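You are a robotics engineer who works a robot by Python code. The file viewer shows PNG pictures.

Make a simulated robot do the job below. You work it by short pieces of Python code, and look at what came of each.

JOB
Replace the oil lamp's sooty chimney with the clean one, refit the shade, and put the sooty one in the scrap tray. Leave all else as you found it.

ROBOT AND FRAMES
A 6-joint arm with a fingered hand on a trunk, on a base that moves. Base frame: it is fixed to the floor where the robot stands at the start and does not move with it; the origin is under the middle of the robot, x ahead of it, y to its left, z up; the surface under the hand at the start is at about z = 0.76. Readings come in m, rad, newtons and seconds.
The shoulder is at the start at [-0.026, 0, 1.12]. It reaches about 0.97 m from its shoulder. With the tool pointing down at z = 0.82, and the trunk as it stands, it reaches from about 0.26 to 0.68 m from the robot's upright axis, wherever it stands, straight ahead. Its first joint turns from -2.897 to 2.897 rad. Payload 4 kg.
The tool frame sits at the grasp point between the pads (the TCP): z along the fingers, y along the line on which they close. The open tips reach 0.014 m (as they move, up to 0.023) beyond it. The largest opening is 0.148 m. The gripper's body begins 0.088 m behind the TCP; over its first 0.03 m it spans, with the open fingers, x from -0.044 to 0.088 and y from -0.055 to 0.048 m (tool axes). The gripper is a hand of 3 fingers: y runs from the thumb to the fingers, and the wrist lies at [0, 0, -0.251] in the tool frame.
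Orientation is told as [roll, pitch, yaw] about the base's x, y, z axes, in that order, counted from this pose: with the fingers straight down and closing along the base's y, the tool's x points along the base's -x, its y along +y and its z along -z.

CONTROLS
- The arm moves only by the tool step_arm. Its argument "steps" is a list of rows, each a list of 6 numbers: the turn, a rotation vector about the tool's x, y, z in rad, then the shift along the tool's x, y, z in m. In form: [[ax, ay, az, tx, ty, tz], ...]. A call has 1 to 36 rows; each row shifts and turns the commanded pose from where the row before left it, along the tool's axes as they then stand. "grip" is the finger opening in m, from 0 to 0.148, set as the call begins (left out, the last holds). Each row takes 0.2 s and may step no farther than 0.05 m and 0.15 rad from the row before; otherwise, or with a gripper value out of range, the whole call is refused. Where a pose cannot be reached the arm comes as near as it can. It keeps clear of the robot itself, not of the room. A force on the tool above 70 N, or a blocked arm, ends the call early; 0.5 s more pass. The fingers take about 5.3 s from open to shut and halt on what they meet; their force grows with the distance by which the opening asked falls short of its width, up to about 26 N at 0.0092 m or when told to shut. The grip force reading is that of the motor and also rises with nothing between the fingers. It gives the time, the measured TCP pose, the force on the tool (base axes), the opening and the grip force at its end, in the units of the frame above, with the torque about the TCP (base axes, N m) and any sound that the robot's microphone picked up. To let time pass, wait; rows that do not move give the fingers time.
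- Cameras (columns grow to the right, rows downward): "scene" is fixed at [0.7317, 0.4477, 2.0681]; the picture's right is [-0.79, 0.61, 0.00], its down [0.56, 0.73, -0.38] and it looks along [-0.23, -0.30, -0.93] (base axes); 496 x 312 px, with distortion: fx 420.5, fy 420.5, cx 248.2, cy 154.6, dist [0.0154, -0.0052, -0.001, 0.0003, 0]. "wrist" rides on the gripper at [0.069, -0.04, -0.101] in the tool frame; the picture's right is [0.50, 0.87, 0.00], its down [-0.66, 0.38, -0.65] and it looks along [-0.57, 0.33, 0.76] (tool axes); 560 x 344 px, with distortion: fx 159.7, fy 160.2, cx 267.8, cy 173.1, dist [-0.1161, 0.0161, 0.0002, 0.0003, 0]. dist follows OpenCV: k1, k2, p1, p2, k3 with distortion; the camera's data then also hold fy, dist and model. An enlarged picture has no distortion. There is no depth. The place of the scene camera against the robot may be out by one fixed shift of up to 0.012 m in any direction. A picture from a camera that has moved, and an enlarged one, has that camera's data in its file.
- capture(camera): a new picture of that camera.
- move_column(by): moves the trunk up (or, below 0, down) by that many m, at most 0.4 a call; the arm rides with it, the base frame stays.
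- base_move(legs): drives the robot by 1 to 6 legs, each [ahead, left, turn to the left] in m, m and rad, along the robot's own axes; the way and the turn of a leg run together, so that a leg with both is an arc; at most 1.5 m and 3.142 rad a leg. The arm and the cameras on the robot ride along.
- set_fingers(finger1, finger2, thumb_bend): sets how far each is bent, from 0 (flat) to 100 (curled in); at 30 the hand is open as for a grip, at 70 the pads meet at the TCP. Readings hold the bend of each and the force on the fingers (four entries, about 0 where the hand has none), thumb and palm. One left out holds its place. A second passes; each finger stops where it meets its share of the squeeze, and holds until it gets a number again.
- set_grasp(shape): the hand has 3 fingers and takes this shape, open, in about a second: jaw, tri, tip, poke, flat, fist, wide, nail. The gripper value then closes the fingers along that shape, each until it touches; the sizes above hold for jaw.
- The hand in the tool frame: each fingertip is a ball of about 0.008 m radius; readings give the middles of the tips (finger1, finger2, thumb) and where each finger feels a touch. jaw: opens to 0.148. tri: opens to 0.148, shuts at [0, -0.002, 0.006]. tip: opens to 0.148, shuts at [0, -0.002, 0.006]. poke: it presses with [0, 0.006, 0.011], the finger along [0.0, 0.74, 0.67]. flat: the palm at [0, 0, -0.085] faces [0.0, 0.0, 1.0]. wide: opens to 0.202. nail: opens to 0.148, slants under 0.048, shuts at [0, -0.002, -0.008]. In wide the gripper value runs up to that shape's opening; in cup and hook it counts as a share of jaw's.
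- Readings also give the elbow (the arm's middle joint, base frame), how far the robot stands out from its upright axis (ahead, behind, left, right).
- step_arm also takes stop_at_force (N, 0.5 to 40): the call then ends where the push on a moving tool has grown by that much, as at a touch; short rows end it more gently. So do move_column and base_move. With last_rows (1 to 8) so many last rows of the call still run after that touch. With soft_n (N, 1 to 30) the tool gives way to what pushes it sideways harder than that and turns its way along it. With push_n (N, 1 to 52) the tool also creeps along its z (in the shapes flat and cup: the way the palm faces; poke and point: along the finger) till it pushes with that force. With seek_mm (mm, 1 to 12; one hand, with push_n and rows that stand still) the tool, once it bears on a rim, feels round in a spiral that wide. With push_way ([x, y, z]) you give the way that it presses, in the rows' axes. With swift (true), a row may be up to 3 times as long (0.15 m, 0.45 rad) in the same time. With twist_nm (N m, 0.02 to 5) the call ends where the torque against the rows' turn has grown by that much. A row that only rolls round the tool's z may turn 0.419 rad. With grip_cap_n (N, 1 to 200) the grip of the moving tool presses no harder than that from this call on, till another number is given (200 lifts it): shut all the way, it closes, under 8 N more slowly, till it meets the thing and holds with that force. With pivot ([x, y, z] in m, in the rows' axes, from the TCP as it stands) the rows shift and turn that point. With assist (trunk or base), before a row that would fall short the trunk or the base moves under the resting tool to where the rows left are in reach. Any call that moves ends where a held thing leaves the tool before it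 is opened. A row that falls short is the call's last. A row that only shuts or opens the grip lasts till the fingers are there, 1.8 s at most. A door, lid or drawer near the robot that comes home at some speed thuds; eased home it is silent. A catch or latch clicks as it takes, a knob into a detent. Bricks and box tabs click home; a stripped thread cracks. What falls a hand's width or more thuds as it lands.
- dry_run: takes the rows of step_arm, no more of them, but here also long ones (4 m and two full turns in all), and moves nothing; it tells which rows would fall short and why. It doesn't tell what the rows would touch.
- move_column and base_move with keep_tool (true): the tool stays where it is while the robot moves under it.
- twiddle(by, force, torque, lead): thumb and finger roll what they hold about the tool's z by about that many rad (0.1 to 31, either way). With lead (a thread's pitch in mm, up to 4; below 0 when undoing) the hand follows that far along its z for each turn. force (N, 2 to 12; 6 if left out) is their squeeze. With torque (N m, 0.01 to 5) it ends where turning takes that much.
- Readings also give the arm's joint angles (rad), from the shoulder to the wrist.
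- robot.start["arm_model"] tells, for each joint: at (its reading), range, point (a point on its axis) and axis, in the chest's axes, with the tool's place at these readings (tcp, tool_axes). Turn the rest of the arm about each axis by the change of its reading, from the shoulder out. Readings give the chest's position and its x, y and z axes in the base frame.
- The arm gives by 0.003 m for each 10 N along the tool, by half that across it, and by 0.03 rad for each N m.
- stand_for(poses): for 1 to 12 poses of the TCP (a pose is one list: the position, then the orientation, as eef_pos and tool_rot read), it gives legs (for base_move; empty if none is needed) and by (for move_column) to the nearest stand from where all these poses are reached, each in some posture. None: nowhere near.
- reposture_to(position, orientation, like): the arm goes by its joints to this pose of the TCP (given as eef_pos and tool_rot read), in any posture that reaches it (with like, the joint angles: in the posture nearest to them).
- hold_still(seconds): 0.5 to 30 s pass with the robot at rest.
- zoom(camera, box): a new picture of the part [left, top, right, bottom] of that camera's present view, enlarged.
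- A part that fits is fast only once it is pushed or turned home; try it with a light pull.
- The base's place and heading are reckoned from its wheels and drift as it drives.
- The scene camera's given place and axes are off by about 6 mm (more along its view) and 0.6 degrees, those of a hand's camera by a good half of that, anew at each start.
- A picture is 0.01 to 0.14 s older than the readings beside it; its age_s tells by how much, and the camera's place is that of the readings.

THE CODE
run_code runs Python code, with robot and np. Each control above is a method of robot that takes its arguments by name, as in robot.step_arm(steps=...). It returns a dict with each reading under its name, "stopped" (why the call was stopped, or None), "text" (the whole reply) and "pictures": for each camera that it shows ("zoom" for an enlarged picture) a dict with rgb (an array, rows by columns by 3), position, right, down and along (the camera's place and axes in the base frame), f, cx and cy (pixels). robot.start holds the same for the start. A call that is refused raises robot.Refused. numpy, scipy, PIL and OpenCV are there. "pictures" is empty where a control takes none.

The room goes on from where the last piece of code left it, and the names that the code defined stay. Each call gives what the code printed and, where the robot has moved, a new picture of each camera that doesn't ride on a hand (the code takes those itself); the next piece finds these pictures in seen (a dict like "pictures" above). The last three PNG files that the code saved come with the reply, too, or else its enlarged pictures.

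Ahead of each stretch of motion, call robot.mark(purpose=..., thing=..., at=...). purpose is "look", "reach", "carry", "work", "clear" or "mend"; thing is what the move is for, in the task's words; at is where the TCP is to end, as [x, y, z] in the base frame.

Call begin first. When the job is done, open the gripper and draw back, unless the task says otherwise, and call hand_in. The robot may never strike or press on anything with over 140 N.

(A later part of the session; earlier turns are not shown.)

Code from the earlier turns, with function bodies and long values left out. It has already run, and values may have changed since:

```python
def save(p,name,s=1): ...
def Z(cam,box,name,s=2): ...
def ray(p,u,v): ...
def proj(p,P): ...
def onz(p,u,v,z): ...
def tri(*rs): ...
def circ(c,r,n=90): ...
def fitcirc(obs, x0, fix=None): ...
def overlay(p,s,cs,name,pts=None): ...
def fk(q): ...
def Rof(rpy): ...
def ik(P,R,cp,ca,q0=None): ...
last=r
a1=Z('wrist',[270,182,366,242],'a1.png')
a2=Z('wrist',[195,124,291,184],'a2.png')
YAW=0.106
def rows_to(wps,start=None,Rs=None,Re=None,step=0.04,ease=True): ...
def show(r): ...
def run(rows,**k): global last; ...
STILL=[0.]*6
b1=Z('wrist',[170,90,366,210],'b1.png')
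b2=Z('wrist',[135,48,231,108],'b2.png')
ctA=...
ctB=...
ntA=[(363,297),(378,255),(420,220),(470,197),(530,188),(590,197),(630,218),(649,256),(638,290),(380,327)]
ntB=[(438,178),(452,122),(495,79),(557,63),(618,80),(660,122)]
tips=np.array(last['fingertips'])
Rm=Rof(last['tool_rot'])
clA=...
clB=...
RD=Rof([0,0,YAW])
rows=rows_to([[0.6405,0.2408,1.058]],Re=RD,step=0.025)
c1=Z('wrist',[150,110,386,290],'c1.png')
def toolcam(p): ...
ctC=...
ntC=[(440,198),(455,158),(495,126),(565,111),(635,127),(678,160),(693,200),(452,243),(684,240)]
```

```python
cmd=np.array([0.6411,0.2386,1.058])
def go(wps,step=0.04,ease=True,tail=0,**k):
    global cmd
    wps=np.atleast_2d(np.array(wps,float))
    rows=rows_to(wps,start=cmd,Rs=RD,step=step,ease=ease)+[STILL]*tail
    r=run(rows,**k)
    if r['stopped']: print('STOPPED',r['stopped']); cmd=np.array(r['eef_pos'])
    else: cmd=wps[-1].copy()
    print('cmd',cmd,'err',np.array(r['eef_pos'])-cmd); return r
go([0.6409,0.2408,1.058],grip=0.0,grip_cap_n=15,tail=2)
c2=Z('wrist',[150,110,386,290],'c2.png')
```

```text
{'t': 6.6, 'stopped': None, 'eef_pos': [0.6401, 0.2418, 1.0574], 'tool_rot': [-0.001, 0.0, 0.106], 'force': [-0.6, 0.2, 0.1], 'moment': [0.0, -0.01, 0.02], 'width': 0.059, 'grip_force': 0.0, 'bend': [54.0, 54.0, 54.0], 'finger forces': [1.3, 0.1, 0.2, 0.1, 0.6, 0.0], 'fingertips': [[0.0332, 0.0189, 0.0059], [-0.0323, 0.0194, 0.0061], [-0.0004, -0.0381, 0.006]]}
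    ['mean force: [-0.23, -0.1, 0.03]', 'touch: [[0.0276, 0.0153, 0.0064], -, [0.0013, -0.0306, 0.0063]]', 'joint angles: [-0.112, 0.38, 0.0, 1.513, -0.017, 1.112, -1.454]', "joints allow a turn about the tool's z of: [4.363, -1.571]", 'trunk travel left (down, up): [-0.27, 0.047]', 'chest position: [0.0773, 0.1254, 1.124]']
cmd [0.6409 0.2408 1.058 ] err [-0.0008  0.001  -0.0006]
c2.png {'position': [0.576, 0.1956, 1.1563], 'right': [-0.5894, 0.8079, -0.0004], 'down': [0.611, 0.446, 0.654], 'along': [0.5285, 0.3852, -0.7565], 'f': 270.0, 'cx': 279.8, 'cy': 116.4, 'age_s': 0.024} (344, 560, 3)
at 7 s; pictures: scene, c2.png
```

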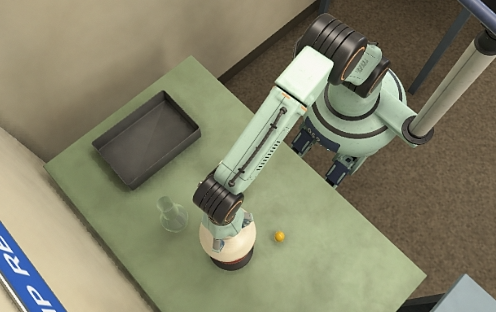

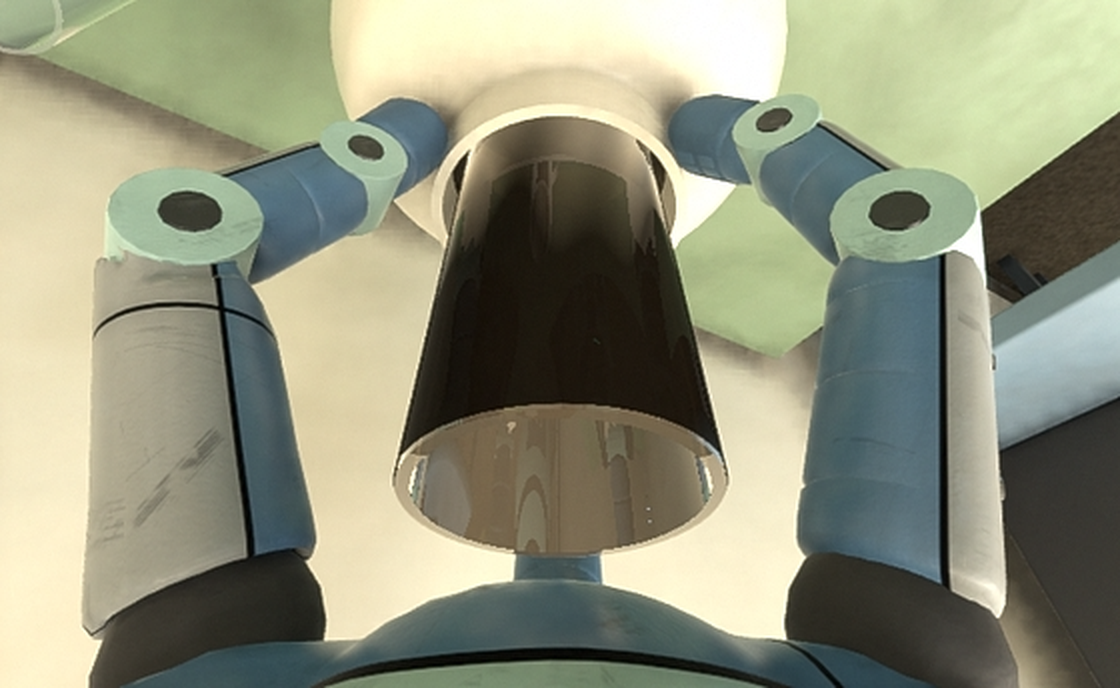

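```python
r=run([STILL]*2)
SH_GRASP=cmd.copy(); sh_tips=np.array(r['fingertips']); sh_meas=r['eef_pos']; sh_q=r['joint angles']
c3=Z('wrist',[150,110,386,290],'c3.png')
if r['grip_force']>8:
    robot.mark(purpose='carry',thing='lamp shade',at=[0.58,0.46,0.912])
    go(cmd+[0,0,0.03],step=0.01,tail=2)
    c4=Z('wrist',[150,110,386,290],'c4.png')
    Z('scene',[185,195,275,275],'zs.png',2)
```

```text
{'t': 7.4, 'stopped': None, 'eef_pos': [0.6406, 0.2414, 1.0571], 'tool_rot': [-0.001, 0.0, 0.106], 'force': [0.1, -0.9, 0.3], 'moment': [-0.01, 0.01, 0.03], 'width': 0.0535, 'grip_force': 15.2, 'bend': [54.0, 58.0, 55.0], 'finger forces': [11.2, 10.7, 0.0, 0.1, 11.9, 0.1], 'fingertips': [[0.0318, 0.0197, 0.0044], [-0.025, 0.0154, 0.0059], [0.0005, -0.0354, 0.0056]]}
    ['mean force: [-0.12, 0.05, 0.11]', 'touch: [[0.0284, 0.0159, 0.0051], [-0.0208, 0.0119, 0.0056], [0.0016, -0.0304, 0.0062]]', 'joint angles: [-0.112, 0.38, 0.0, 1.511, -0.017, 1.112, -1.454]', "joints allow a turn about the tool's z of: [4.363, -1.571]", 'trunk travel left (down, up): [-0.27, 0.047]', 'chest position: [0.0776, 0.1253, 1.124]']
c3.png {'position': [0.5765, 0.1952, 1.156], 'right': [-0.5896, 0.8078, -0.0004], 'down': [0.6109, 0.4462, 0.6539], 'along': [0.5284, 0.3852, -0.7566], 'f': 270.0, 'cx': 279.8, 'cy': 116.4, 'age_s': 0.042} (344, 560, 3)
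{'t': 8.9, 'stopped': None, 'eef_pos': [0.6402, 0.242, 1.0877], 'tool_rot': [-0.001, 0.0, 0.106], 'force': [-0.5, 0.5, -3.5], 'moment': [-0.05, 0.0, -0.01], 'width': 0.0535, 'grip_force': 14.9, 'bend': [54.0, 59.0, 55.0], 'finger forces': [13.1, 12.6, 0.0, 0.1, 13.5, 0.0], 'fingertips': [[0.0318, 0.0197, 0.0044], [-0.025, 0.0154, 0.0059], [0.0005, -0.0354, 0.0056]]}
    ['mean force: [-0.18, 0.02, -3.08]', 'touch: [[0.0282, 0.0162, 0.0053], [-0.0218, 0.0118, 0.0061], [0.0016, -0.0298, 0.0059]]', 'joint angles: [-0.113, 0.354, 0.0, 1.463, -0.017, 1.187, -1.452]', "joints allow a turn about the tool's z of: [4.363, -1.571]", 'trunk travel left (down, up): [-0.27, 0.047]', 'chest position: [0.0776, 0.1255, 1.124]']
cmd [0.6409 0.2408 1.088 ] err [-0.0007  0.0012 -0.0003]
c4.png {'position': [0.5764, 0.1947, 1.1884], 'right': [-0.5873, 0.8094, 0.0009], 'down': [0.6128, 0.4439, 0.6538], 'along': [0.5288, 0.3845, -0.7566], 'f': 270.0, 'cx': 279.8, 'cy': 116.4, 'age_s': 0.045} (344, 560, 3)
zs.png {'position': [0.7317, 0.4477, 2.0681], 'right': [-0.7931, 0.6091, 0.0], 'down': [0.5644, 0.7349, -0.3761], 'along': [-0.2291, -0.2983, -0.9266], 'f': 1639.7, 'cx': 318.8, 'cy': -157.8, 'age_s': 0.05} (312, 496, 3)
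at 9 s; pictures: scene, c3.png, c4.png, zs.png
```

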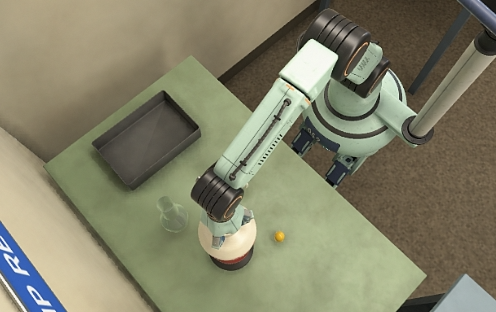

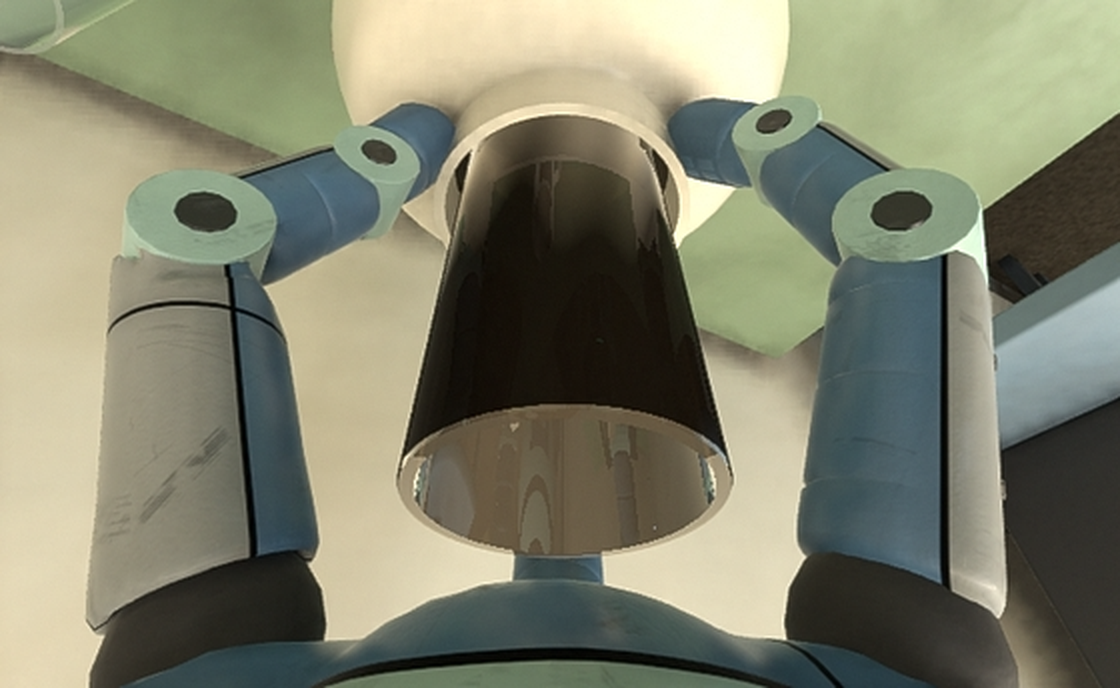

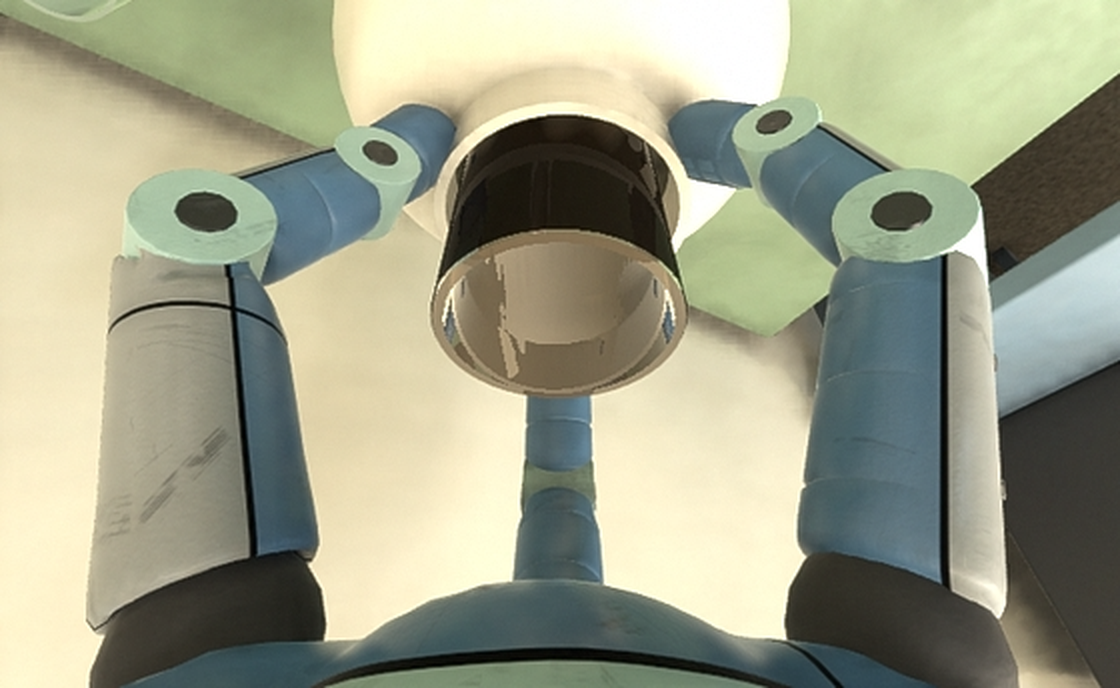

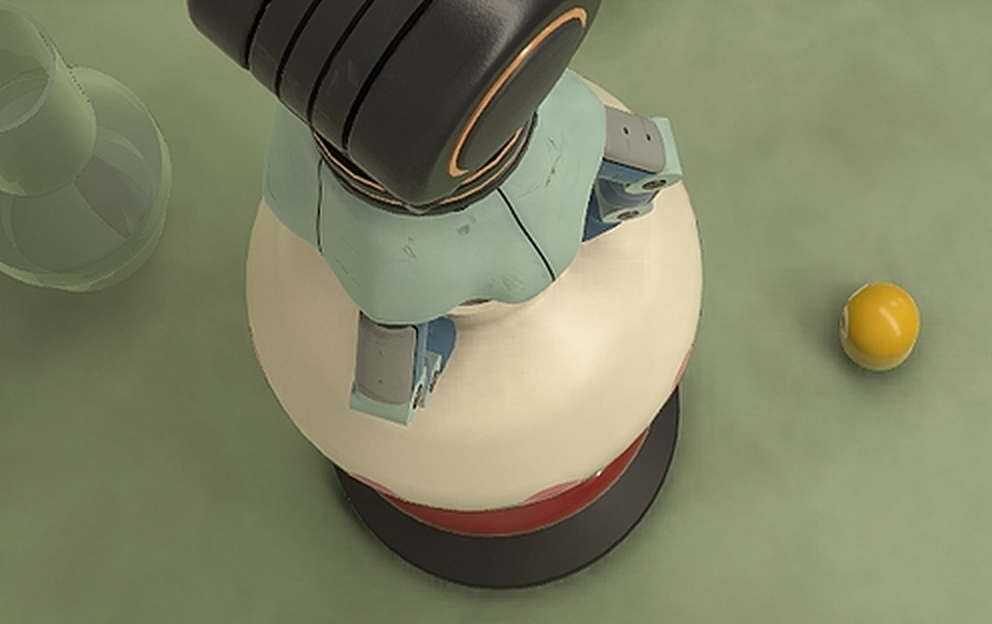

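```python
def smooth(pts,rad,n=8):
    pts=[np.array(p,float) for p in pts]; out=[]
    rad=np.broadcast_to(rad,len(pts)-2)
    for i in range(1,len(pts)-1):
        a,b,c=pts[i-1],pts[i],pts[i+1]
        r1=min(rad[i-1],np.linalg.norm(a-b)*.8); r2=min(rad[i-1],np.linalg.norm(c-b)*.8)
        A=b+(a-b)/np.linalg.norm(a-b)*r1; C=b+(c-b)/np.linalg.norm(c-b)*r2
        out+=[(1-t)**2*A+2*t*(1-t)*b+t*t*C for t in np.linspace(0,1,n)]
    return np.array(out+[pts[-1]])
PARK=np.array([0.61,0.44])
path=smooth([cmd,[cmd[0],cmd[1],1.31],[*PARK,1.31],[*PARK,0.93]],[0.025,0.09])
rows=rows_to(path,start=cmd,Rs=RD,step=0.028); print(len(rows)); d=robot.dry_run(steps=rows); print(d['text'])
if d['text'].startswith('every row'):
    go(path,step=0.028,tail=2)
    d1=robot.capture(camera='wrist')['pictures']['wrist']; save(d1,'d1.png',2)
    ds=Z('scene',[185,195,275,275],'ds.png',2.5)
```

```text
29
every row is in reach
fingertips at the last pose, as now bent (base frame): [[0.576, 0.456, 0.925], [0.633, 0.458, 0.924], [0.613, 0.406, 0.924]]
{'t': 15.3, 'stopped': None, 'eef_pos': [0.6094, 0.4407, 0.9297], 'tool_rot': [-0.001, 0.0, 0.106], 'force': [-0.1, 0.3, -2.4], 'moment': [0.0, -0.07, -0.01], 'width': 0.0528, 'grip_force': 14.9, 'bend': [54.0, 58.0, 55.0], 'finger forces': [14.2, 12.4, 0.0, 0.0, 13.1, 0.1], 'fingertips': [[0.0316, 0.0195, 0.0047], [-0.0246, 0.0164, 0.0063], [0.0, -0.034, 0.0051]]}
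    ['mean force: [0.39, -0.13, -3.06]', 'touch: [[0.0275, 0.0172, 0.0049], [-0.0209, 0.014, 0.0064], [0.0009, -0.0292, 0.0062]]', 'joint angles: [-0.463, 0.663, 0.0, 1.424, -0.077, 0.93, -1.066]', "joints allow a turn about the tool's z of: [4.014, -1.92]", 'trunk travel left (down, up): [-0.27, 0.047]', 'chest position: [0.0776, 0.1255, 1.124]']
cmd [0.61 0.44 0.93] err [-0.0006  0.0007 -0.0003]
ds.png {'position': [0.7317, 0.4477, 2.0681], 'right': [-0.7931, 0.6091, 0.0], 'down': [0.5644, 0.7349, -0.3761], 'along': [-0.2291, -0.2983, -0.9266], 'f': 1639.7, 'cx': 318.8, 'cy': -157.8, 'age_s': 0.03} (312, 496, 3)
at 15 s; pictures: scene, d1.png, ds.png
```

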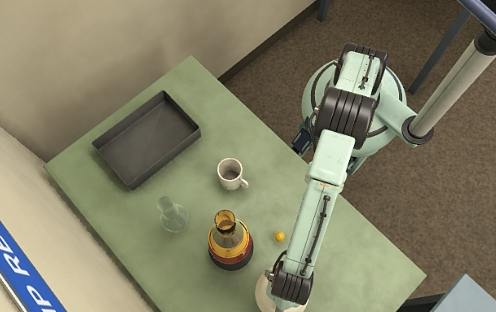

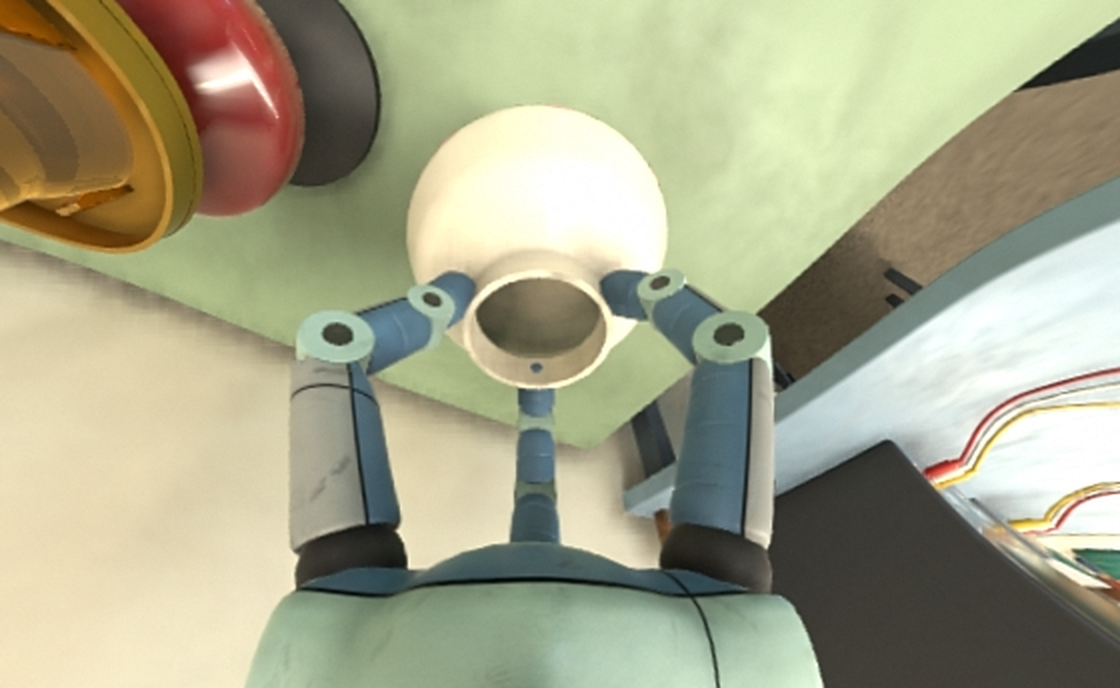

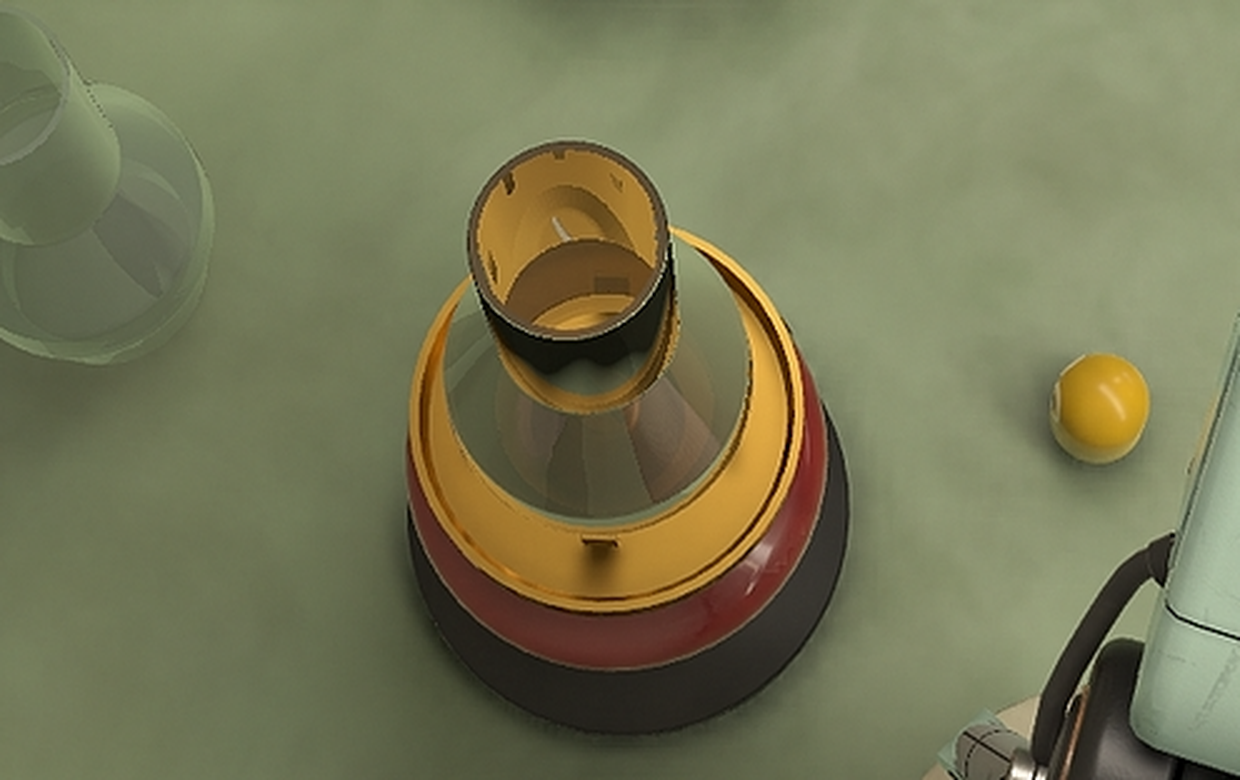

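```python
d2=Z('wrist',[0,0,130,130],'d2.png')
go([*PARK,0.895],step=0.003,ease=False,stop_at_force=2.5)
d3=Z('wrist',[150,40,386,220],'d3.png')
```

```text
d2.png {'position': [0.5469, 0.3946, 1.0306], 'right': [-0.5889, 0.8083, 0.0004], 'down': [0.6113, 0.4451, 0.6545], 'along': [0.5288, 0.3856, -0.7561], 'f': 324.1, 'cx': 774.8, 'cy': 440.7, 'age_s': 0.025} (344, 560, 3)
{'t': 17.8, 'stopped': "stopped in row 10: the force on the tool changed by as much as was asked; the commanded pose now lies on the row's line, as far along as the tool got", 'eef_pos': [0.6097, 0.4391, 0.9065], 'tool_rot': [-0.001, 0.0, 0.106], 'force': [0.4, 0.6, -1.9], 'moment': [-0.01, -0.02, -0.01], 'width': 0.0525, 'grip_force': 15.4, 'bend': [54.0, 58.0, 56.0], 'finger forces': [14.9, 12.4, 0.0, 0.1, 13.7, 0.0], 'fingertips': [[0.0316, 0.0195, 0.0047], [-0.0246, 0.0164, 0.0063], [0.0, -0.034, 0.0051]]}
    ['touch: [[0.0285, 0.0171, 0.0052], [-0.0203, 0.013, 0.0061], [0.0006, -0.0292, 0.0059]]', 'joint angles: [-0.459, 0.696, 0.0, 1.436, -0.079, 0.887, -1.065]', "joints allow a turn about the tool's z of: [4.014, -1.92]", 'trunk travel left (down, up): [-0.27, 0.047]', 'chest position: [0.0775, 0.1254, 1.124]', "stopped in row 10: the force on the tool changed by as much as was asked; the commanded pose now lies on the row's line, as far along as the tool got"]
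STOPPED stopped in row 10: the force on the tool changed by as much as was asked; the commanded pose now lies on the row's line, as far along as the tool got
cmd [0.6097 0.4391 0.9065] err [0. 0. 0.]
d3.png {'position': [0.5463, 0.3922, 1.007], 'right': [-0.5877, 0.8091, -0.0003], 'down': [0.6117, 0.4445, 0.6543], 'along': [0.5295, 0.3844, -0.7562], 'f': 264.6, 'cx': 279.8, 'cy': 259.7, 'age_s': 0.026} (344, 560, 3)
at 18 s; pictures: scene, d2.png, d3.png
```

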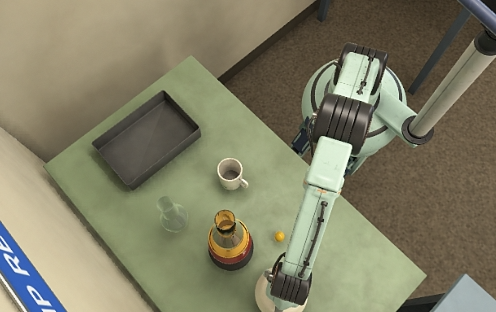

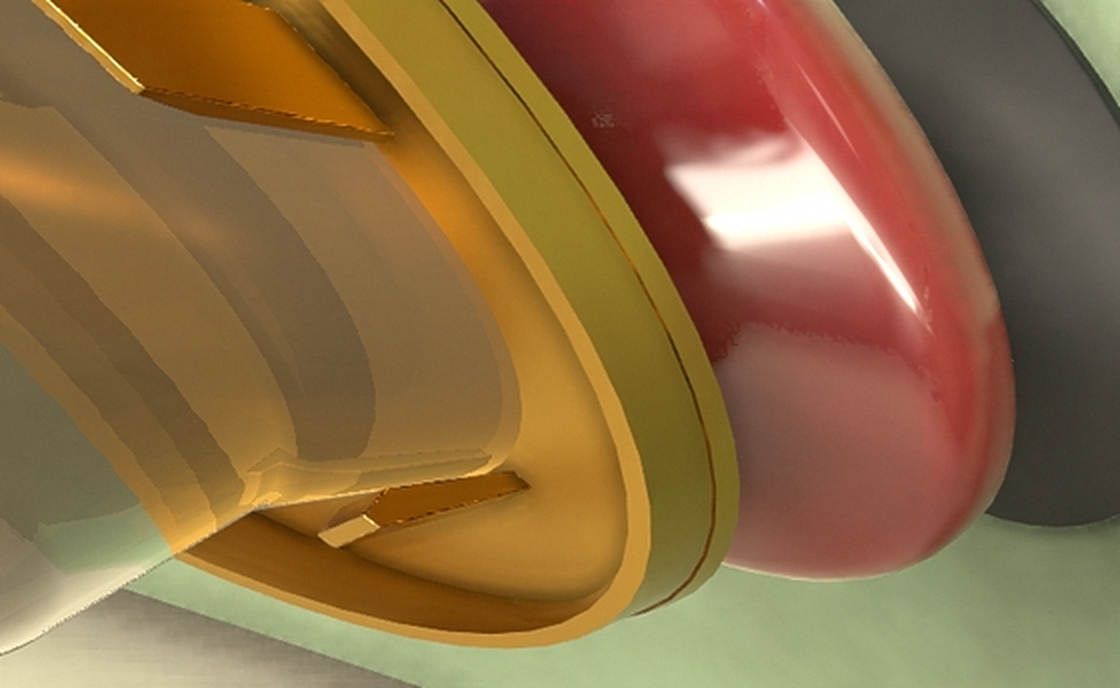

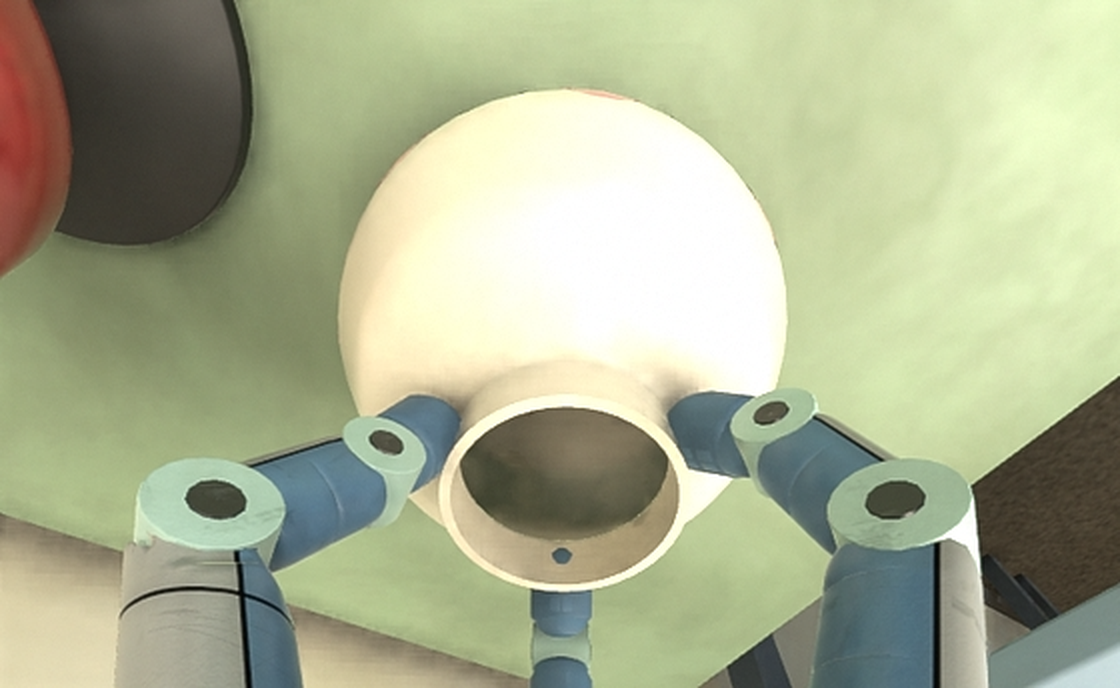

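```python
SH_PARK=np.array([*PARK,0.9065]); cmd=SH_PARK.copy()
robot.mark(purpose='clear',thing='lamp shade',at=[*PARK,0.96])
run([STILL],grip=0.082)
e0=Z('wrist',[150,40,386,220],'e0.png')
robot.mark(purpose='reach',thing='sooty chimney',at=[0.640,0.2405,1.085])
LX=np.array([0.640,0.2402])
path=smooth([cmd,[*PARK,1.175],[*LX,1.175],[*LX,1.085]],[0.12,0.03])
go(path,step=0.04,tail=1)
e1=Z('wrist',[150,110,386,290],'e1.png')
e2=Z('wrist',[190,40,346,140],'e2.png')
```

```text
{'t': 19.1, 'stopped': None, 'eef_pos': [0.6097, 0.4391, 0.9065], 'tool_rot': [-0.001, 0.0, 0.106], 'force': [-0.6, 0.0, -0.2], 'moment': [0.02, -0.03, -0.01], 'width': 0.0824, 'grip_force': 0.0, 'bend': [48.0, 48.0, 48.0], 'finger forces': [0.0, 0.0, 0.1, 0.1, 0.0, 0.0], 'fingertips': [[0.0418, 0.0249, 0.0059], [-0.0419, 0.0252, 0.006], [-0.0001, -0.0494, 0.0063]]}
    ['mean force: [-0.23, -0.18, -0.22]', 'joint angles: [-0.459, 0.696, 0.0, 1.436, -0.079, 0.885, -1.065]', "joints allow a turn about the tool's z of: [4.014, -1.92]", 'trunk travel left (down, up): [-0.27, 0.047]', 'chest position: [0.0775, 0.1254, 1.124]']
e0.png {'position': [0.5464, 0.3922, 1.0069], 'right': [-0.5878, 0.8091, -0.0001], 'down': [0.6117, 0.4444, 0.6545], 'along': [0.5296, 0.3846, -0.756], 'f': 264.6, 'cx': 279.8, 'cy': 259.7, 'age_s': 0.029} (344, 560, 3)
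{'t': 22.4, 'stopped': None, 'eef_pos': [0.6408, 0.2374, 1.0856], 'tool_rot': [-0.001, 0.0, 0.106], 'force': [0.3, -0.5, -0.1], 'moment': [-0.01, -0.04, -0.02], 'width': 0.082, 'grip_force': 0.1, 'bend': [48.0, 48.0, 48.0], 'finger forces': [0.0, 0.0, 0.0, 0.1, 0.1, 0.1], 'fingertips': [[0.0418, 0.0249, 0.0059], [-0.0419, 0.0252, 0.006], [-0.0001, -0.0494, 0.0063]]}
    ['joint angles: [-0.103, 0.354, 0.0, 1.466, -0.016, 1.183, -1.463]', "joints allow a turn about the tool's z of: [4.363, -1.396]", 'trunk travel left (down, up): [-0.27, 0.047]', 'chest position: [0.0774, 0.1254, 1.124]']
cmd [0.64   0.2402 1.085 ] err [ 0.0008 -0.0028  0.0006]
e1.png {'position': [0.5784, 0.1901, 1.1858], 'right': [-0.589, 0.8081, 0.0009], 'down': [0.6114, 0.4449, 0.6544], 'along': [0.5284, 0.3861, -0.7561], 'f': 270.0, 'cx': 279.8, 'cy': 116.4, 'age_s': 0.039} (344, 560, 3)
e2.png {'position': [0.5784, 0.1901, 1.1858], 'right': [-0.589, 0.8081, 0.0009], 'down': [0.6114, 0.4449, 0.6544], 'along': [0.5284, 0.3861, -0.7561], 'f': 469.6, 'cx': 279.5, 'cy': 441.1, 'age_s': 0.039} (344, 560, 3)
at 22 s; pictures: scene, e0.png, e1.png, e2.png
```

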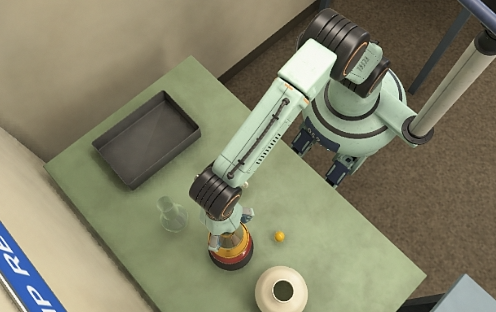

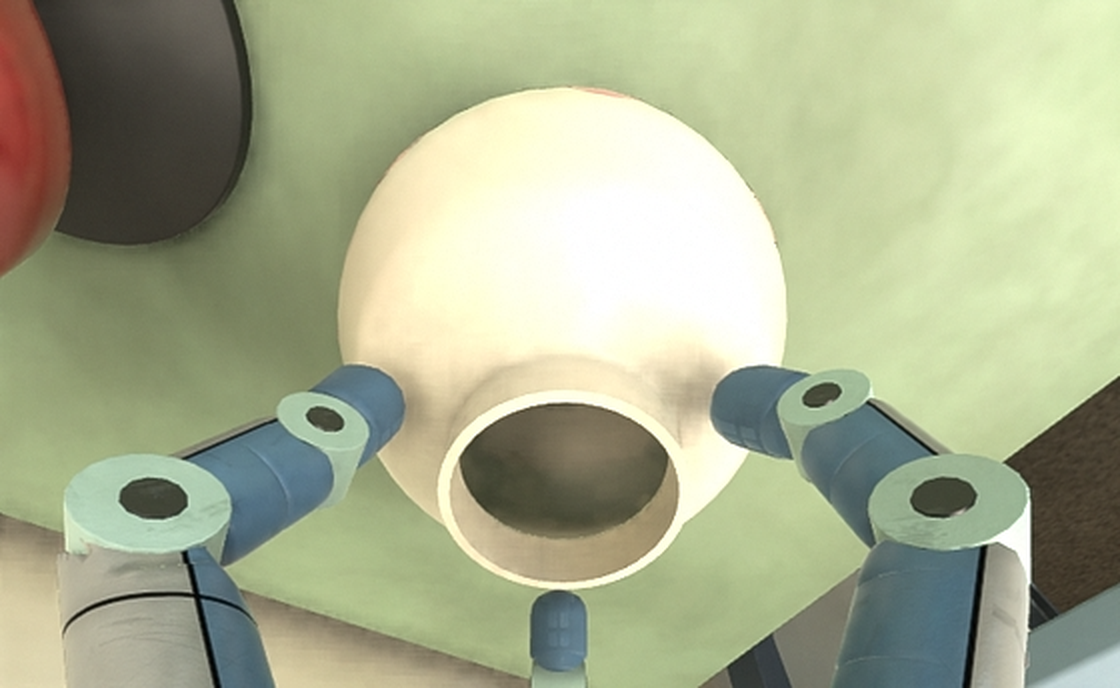

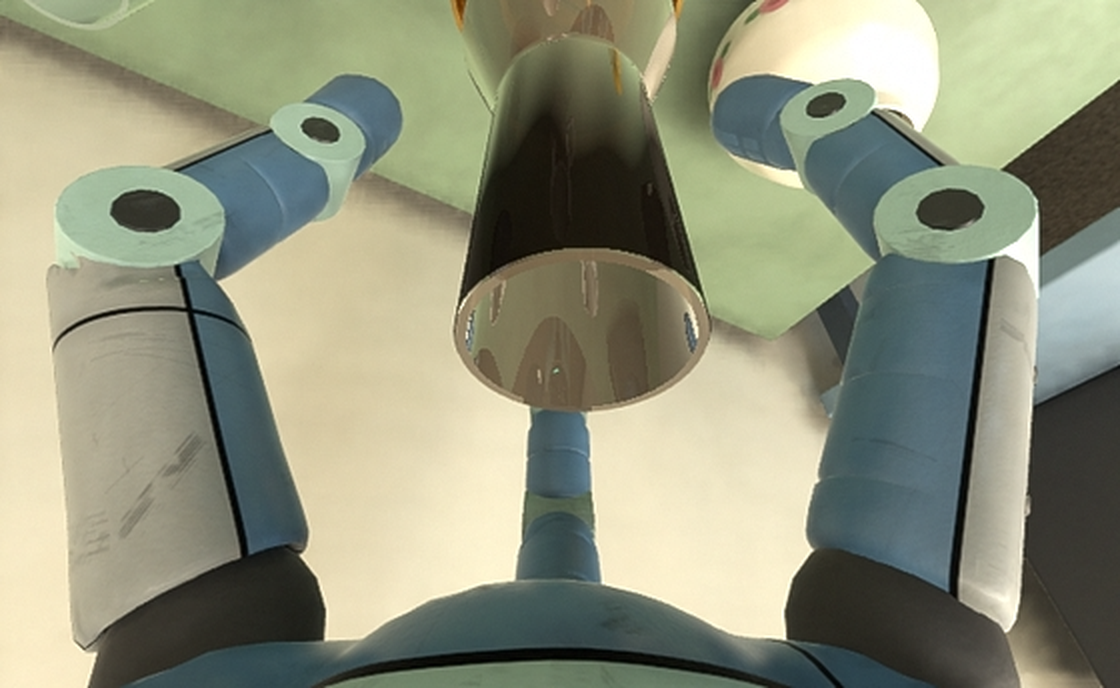

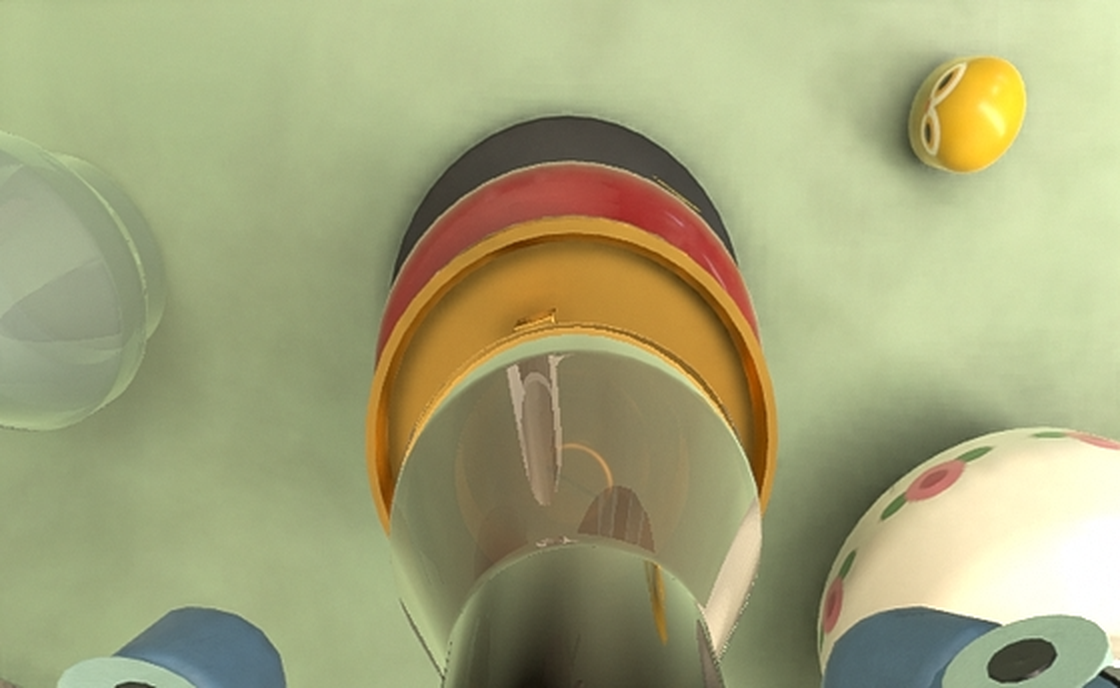

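```python
ctE=[(452,328),(468,288),(515,258),(580,248),(645,259),(695,290),(712,328),(697,370),(650,401),(585,412),(520,402),(470,370)]
x,e=fitcirc([(toolcam(e1),2,ctE)],[0,0,-.04,.0238],fix=[3]); print(x,e)
ct4=[(430,312),(446,270),(495,239),(560,229),(625,240),(673,272),(689,312),(674,354),(625,386),(560,397),(495,386),(446,354)]
x4,e4=fitcirc([(toolcam(c4),2,ct4)],[0,0,-.04,.0238],fix=[3]); print(x4,e4)
off=RD@np.array([x[0],x[1],0]); print(off, np.array(last['eef_pos'])+off)
```

```text
[ 0.0012  0.0037 -0.0385  0.0238] 0.8704943257397135
[ 0.001  -0.0009 -0.0363  0.0238] 0.2671424608287856
[-0.0015  0.0035  0.    ] [0.6393 0.2409 1.0856]
at 22 s; pictures: none, as the robot has not moved
```

```python
go(cmd+[-0.0012,0.0036,0],grip=0.0,grip_cap_n=8,tail=8)
f1=Z('wrist',[150,110,386,290],'f1.png')
f2=Z('wrist',[190,40,346,140],'f2.png')
```

```text
{'t': 24.6, 'stopped': None, 'eef_pos': [0.6401, 0.241, 1.085], 'tool_rot': [-0.001, 0.0, 0.106], 'force': [-0.8, -0.4, -0.5], 'moment': [-0.04, 0.02, 0.02], 'width': 0.0425, 'grip_force': 7.4, 'bend': [57.0, 61.0, 59.0], 'finger forces': [7.0, 5.5, 0.0, 0.0, 7.3, 0.0], 'fingertips': [[0.0274, 0.0175, 0.0061], [-0.0221, 0.0135, 0.005], [0.0002, -0.0284, 0.0062]]}
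    ['mean force: [-0.01, -0.08, 0.06]', 'touch: [[0.0225, 0.0129, 0.0049], [-0.0164, 0.0123, 0.0047], [0.0006, -0.0227, 0.0062]]', 'joint angles: [-0.115, 0.353, 0.0, 1.473, -0.017, 1.18, -1.45]', "joints allow a turn about the tool's z of: [4.363, -1.571]", 'trunk travel left (down, up): [-0.27, 0.047]', 'chest position: [0.0775, 0.1254, 1.124]']
cmd [0.6388 0.2438 1.085 ] err [ 0.0013 -0.0028  0.    ]
f1.png {'position': [0.5751, 0.1958, 1.1857], 'right': [-0.5877, 0.809, 0.0013], 'down': [0.6119, 0.4434, 0.655], 'along': [0.5293, 0.3858, -0.7556], 'f': 270.0, 'cx': 279.8, 'cy': 116.4, 'age_s': 0.043} (344, 560, 3)
f2.png {'position': [0.5751, 0.1958, 1.1857], 'right': [-0.5877, 0.809, 0.0013], 'down': [0.6119, 0.4434, 0.655], 'along': [0.5293, 0.3858, -0.7556], 'f': 469.6, 'cx': 279.5, 'cy': 441.1, 'age_s': 0.043} (344, 560, 3)
at 25 s; pictures: scene, f1.png, f2.png
```

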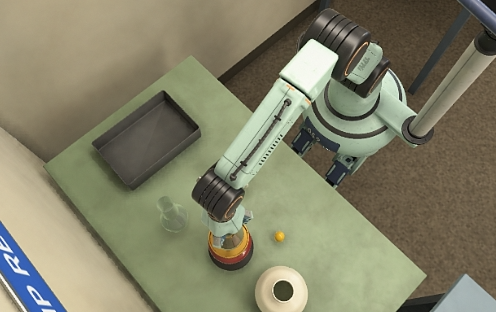

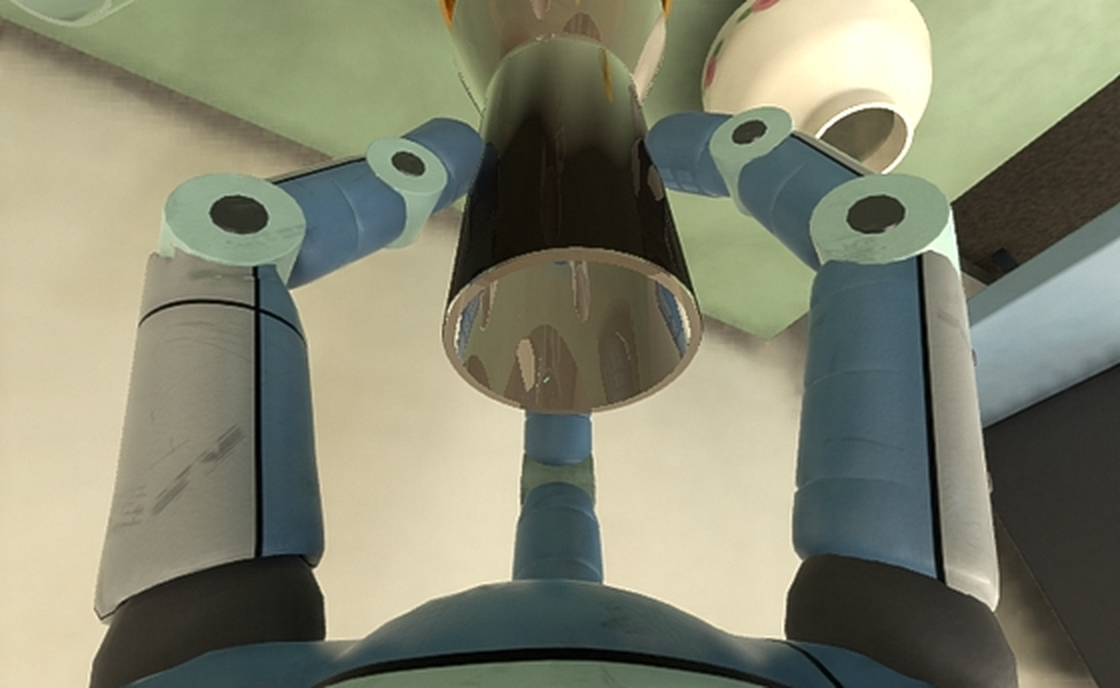

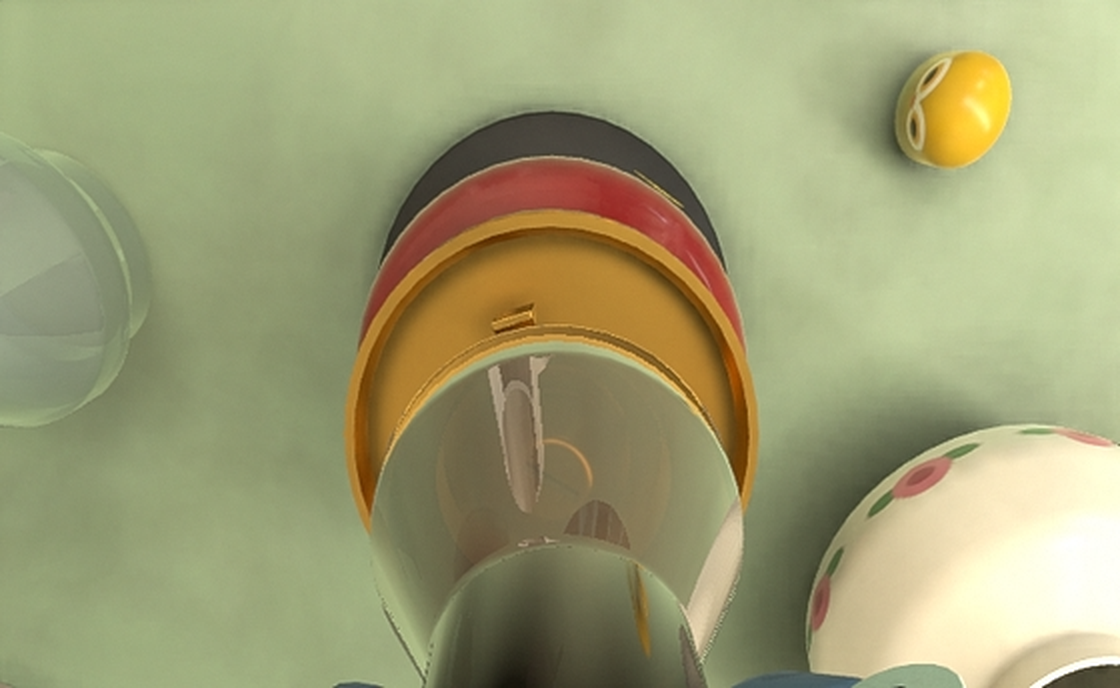

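```python
cmd=np.array([0.640,0.2415,1.085]); CH_GRASP=cmd.copy()
TR=np.array([0.60,-0.212])
robot.mark(purpose='carry',thing='sooty chimney',at=[*TR,0.938])
go(cmd+[0,0,0.03],step=0.005,ease=False,stop_at_force=7,tail=2)
g1=Z('wrist',[150,110,386,290],'g1.png')
g2=Z('wrist',[190,40,346,140],'g2.png')
gs=Z('scene',[185,195,275,275],'gs.png',2.5)
```

```text
{'t': 26.6, 'stopped': None, 'eef_pos': [0.6378, 0.2437, 1.1129], 'tool_rot': [-0.001, -0.002, 0.106], 'force': [-0.4, 0.6, -0.8], 'moment': [-0.02, -0.02, -0.01], 'width': 0.0422, 'grip_force': 7.6, 'bend': [57.0, 61.0, 59.0], 'finger forces': [7.6, 4.9, 0.0, 0.0, 8.3, 0.0], 'fingertips': [[0.0279, 0.0159, 0.0059], [-0.0221, 0.0135, 0.005], [0.0002, -0.0284, 0.0062]]}
    ['mean force: [0.44, -0.1, -0.86]', 'touch: [[0.0234, 0.0119, 0.0051], [-0.0158, 0.0105, 0.0051], [0.0029, -0.0227, 0.0059]]', 'joint angles: [-0.12, 0.328, 0.0, 1.424, -0.017, 1.25, -1.447]', "joints allow a turn about the tool's z of: [4.363, -1.571]", 'trunk travel left (down, up): [-0.27, 0.047]', 'chest position: [0.0775, 0.1254, 1.124]']
cmd [0.64   0.2415 1.115 ] err [-0.0022  0.0022 -0.0021]
g1.png {'position': [0.574, 0.1962, 1.2139], 'right': [-0.5878, 0.809, -0.0018], 'down': [0.6109, 0.4454, 0.6544], 'along': [0.5302, 0.3836, -0.7561], 'f': 270.0, 'cx': 279.8, 'cy': 116.4, 'age_s': 0.047} (344, 560, 3)
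g2.png {'position': [0.574, 0.1962, 1.2139], 'right': [-0.5878, 0.809, -0.0018], 'down': [0.6109, 0.4454, 0.6544], 'along': [0.5302, 0.3836, -0.7561], 'f': 469.6, 'cx': 279.5, 'cy': 441.1, 'age_s': 0.047} (344, 560, 3)
gs.png {'position': [0.7317, 0.4477, 2.0681], 'right': [-0.7931, 0.6091, 0.0], 'down': [0.5644, 0.7349, -0.3761], 'along': [-0.2291, -0.2983, -0.9266], 'f': 1639.7, 'cx': 318.8, 'cy': -157.8, 'age_s': 0.052} (312, 496, 3)
at 27 s; pictures: scene, g1.png, g2.png, gs.png
```

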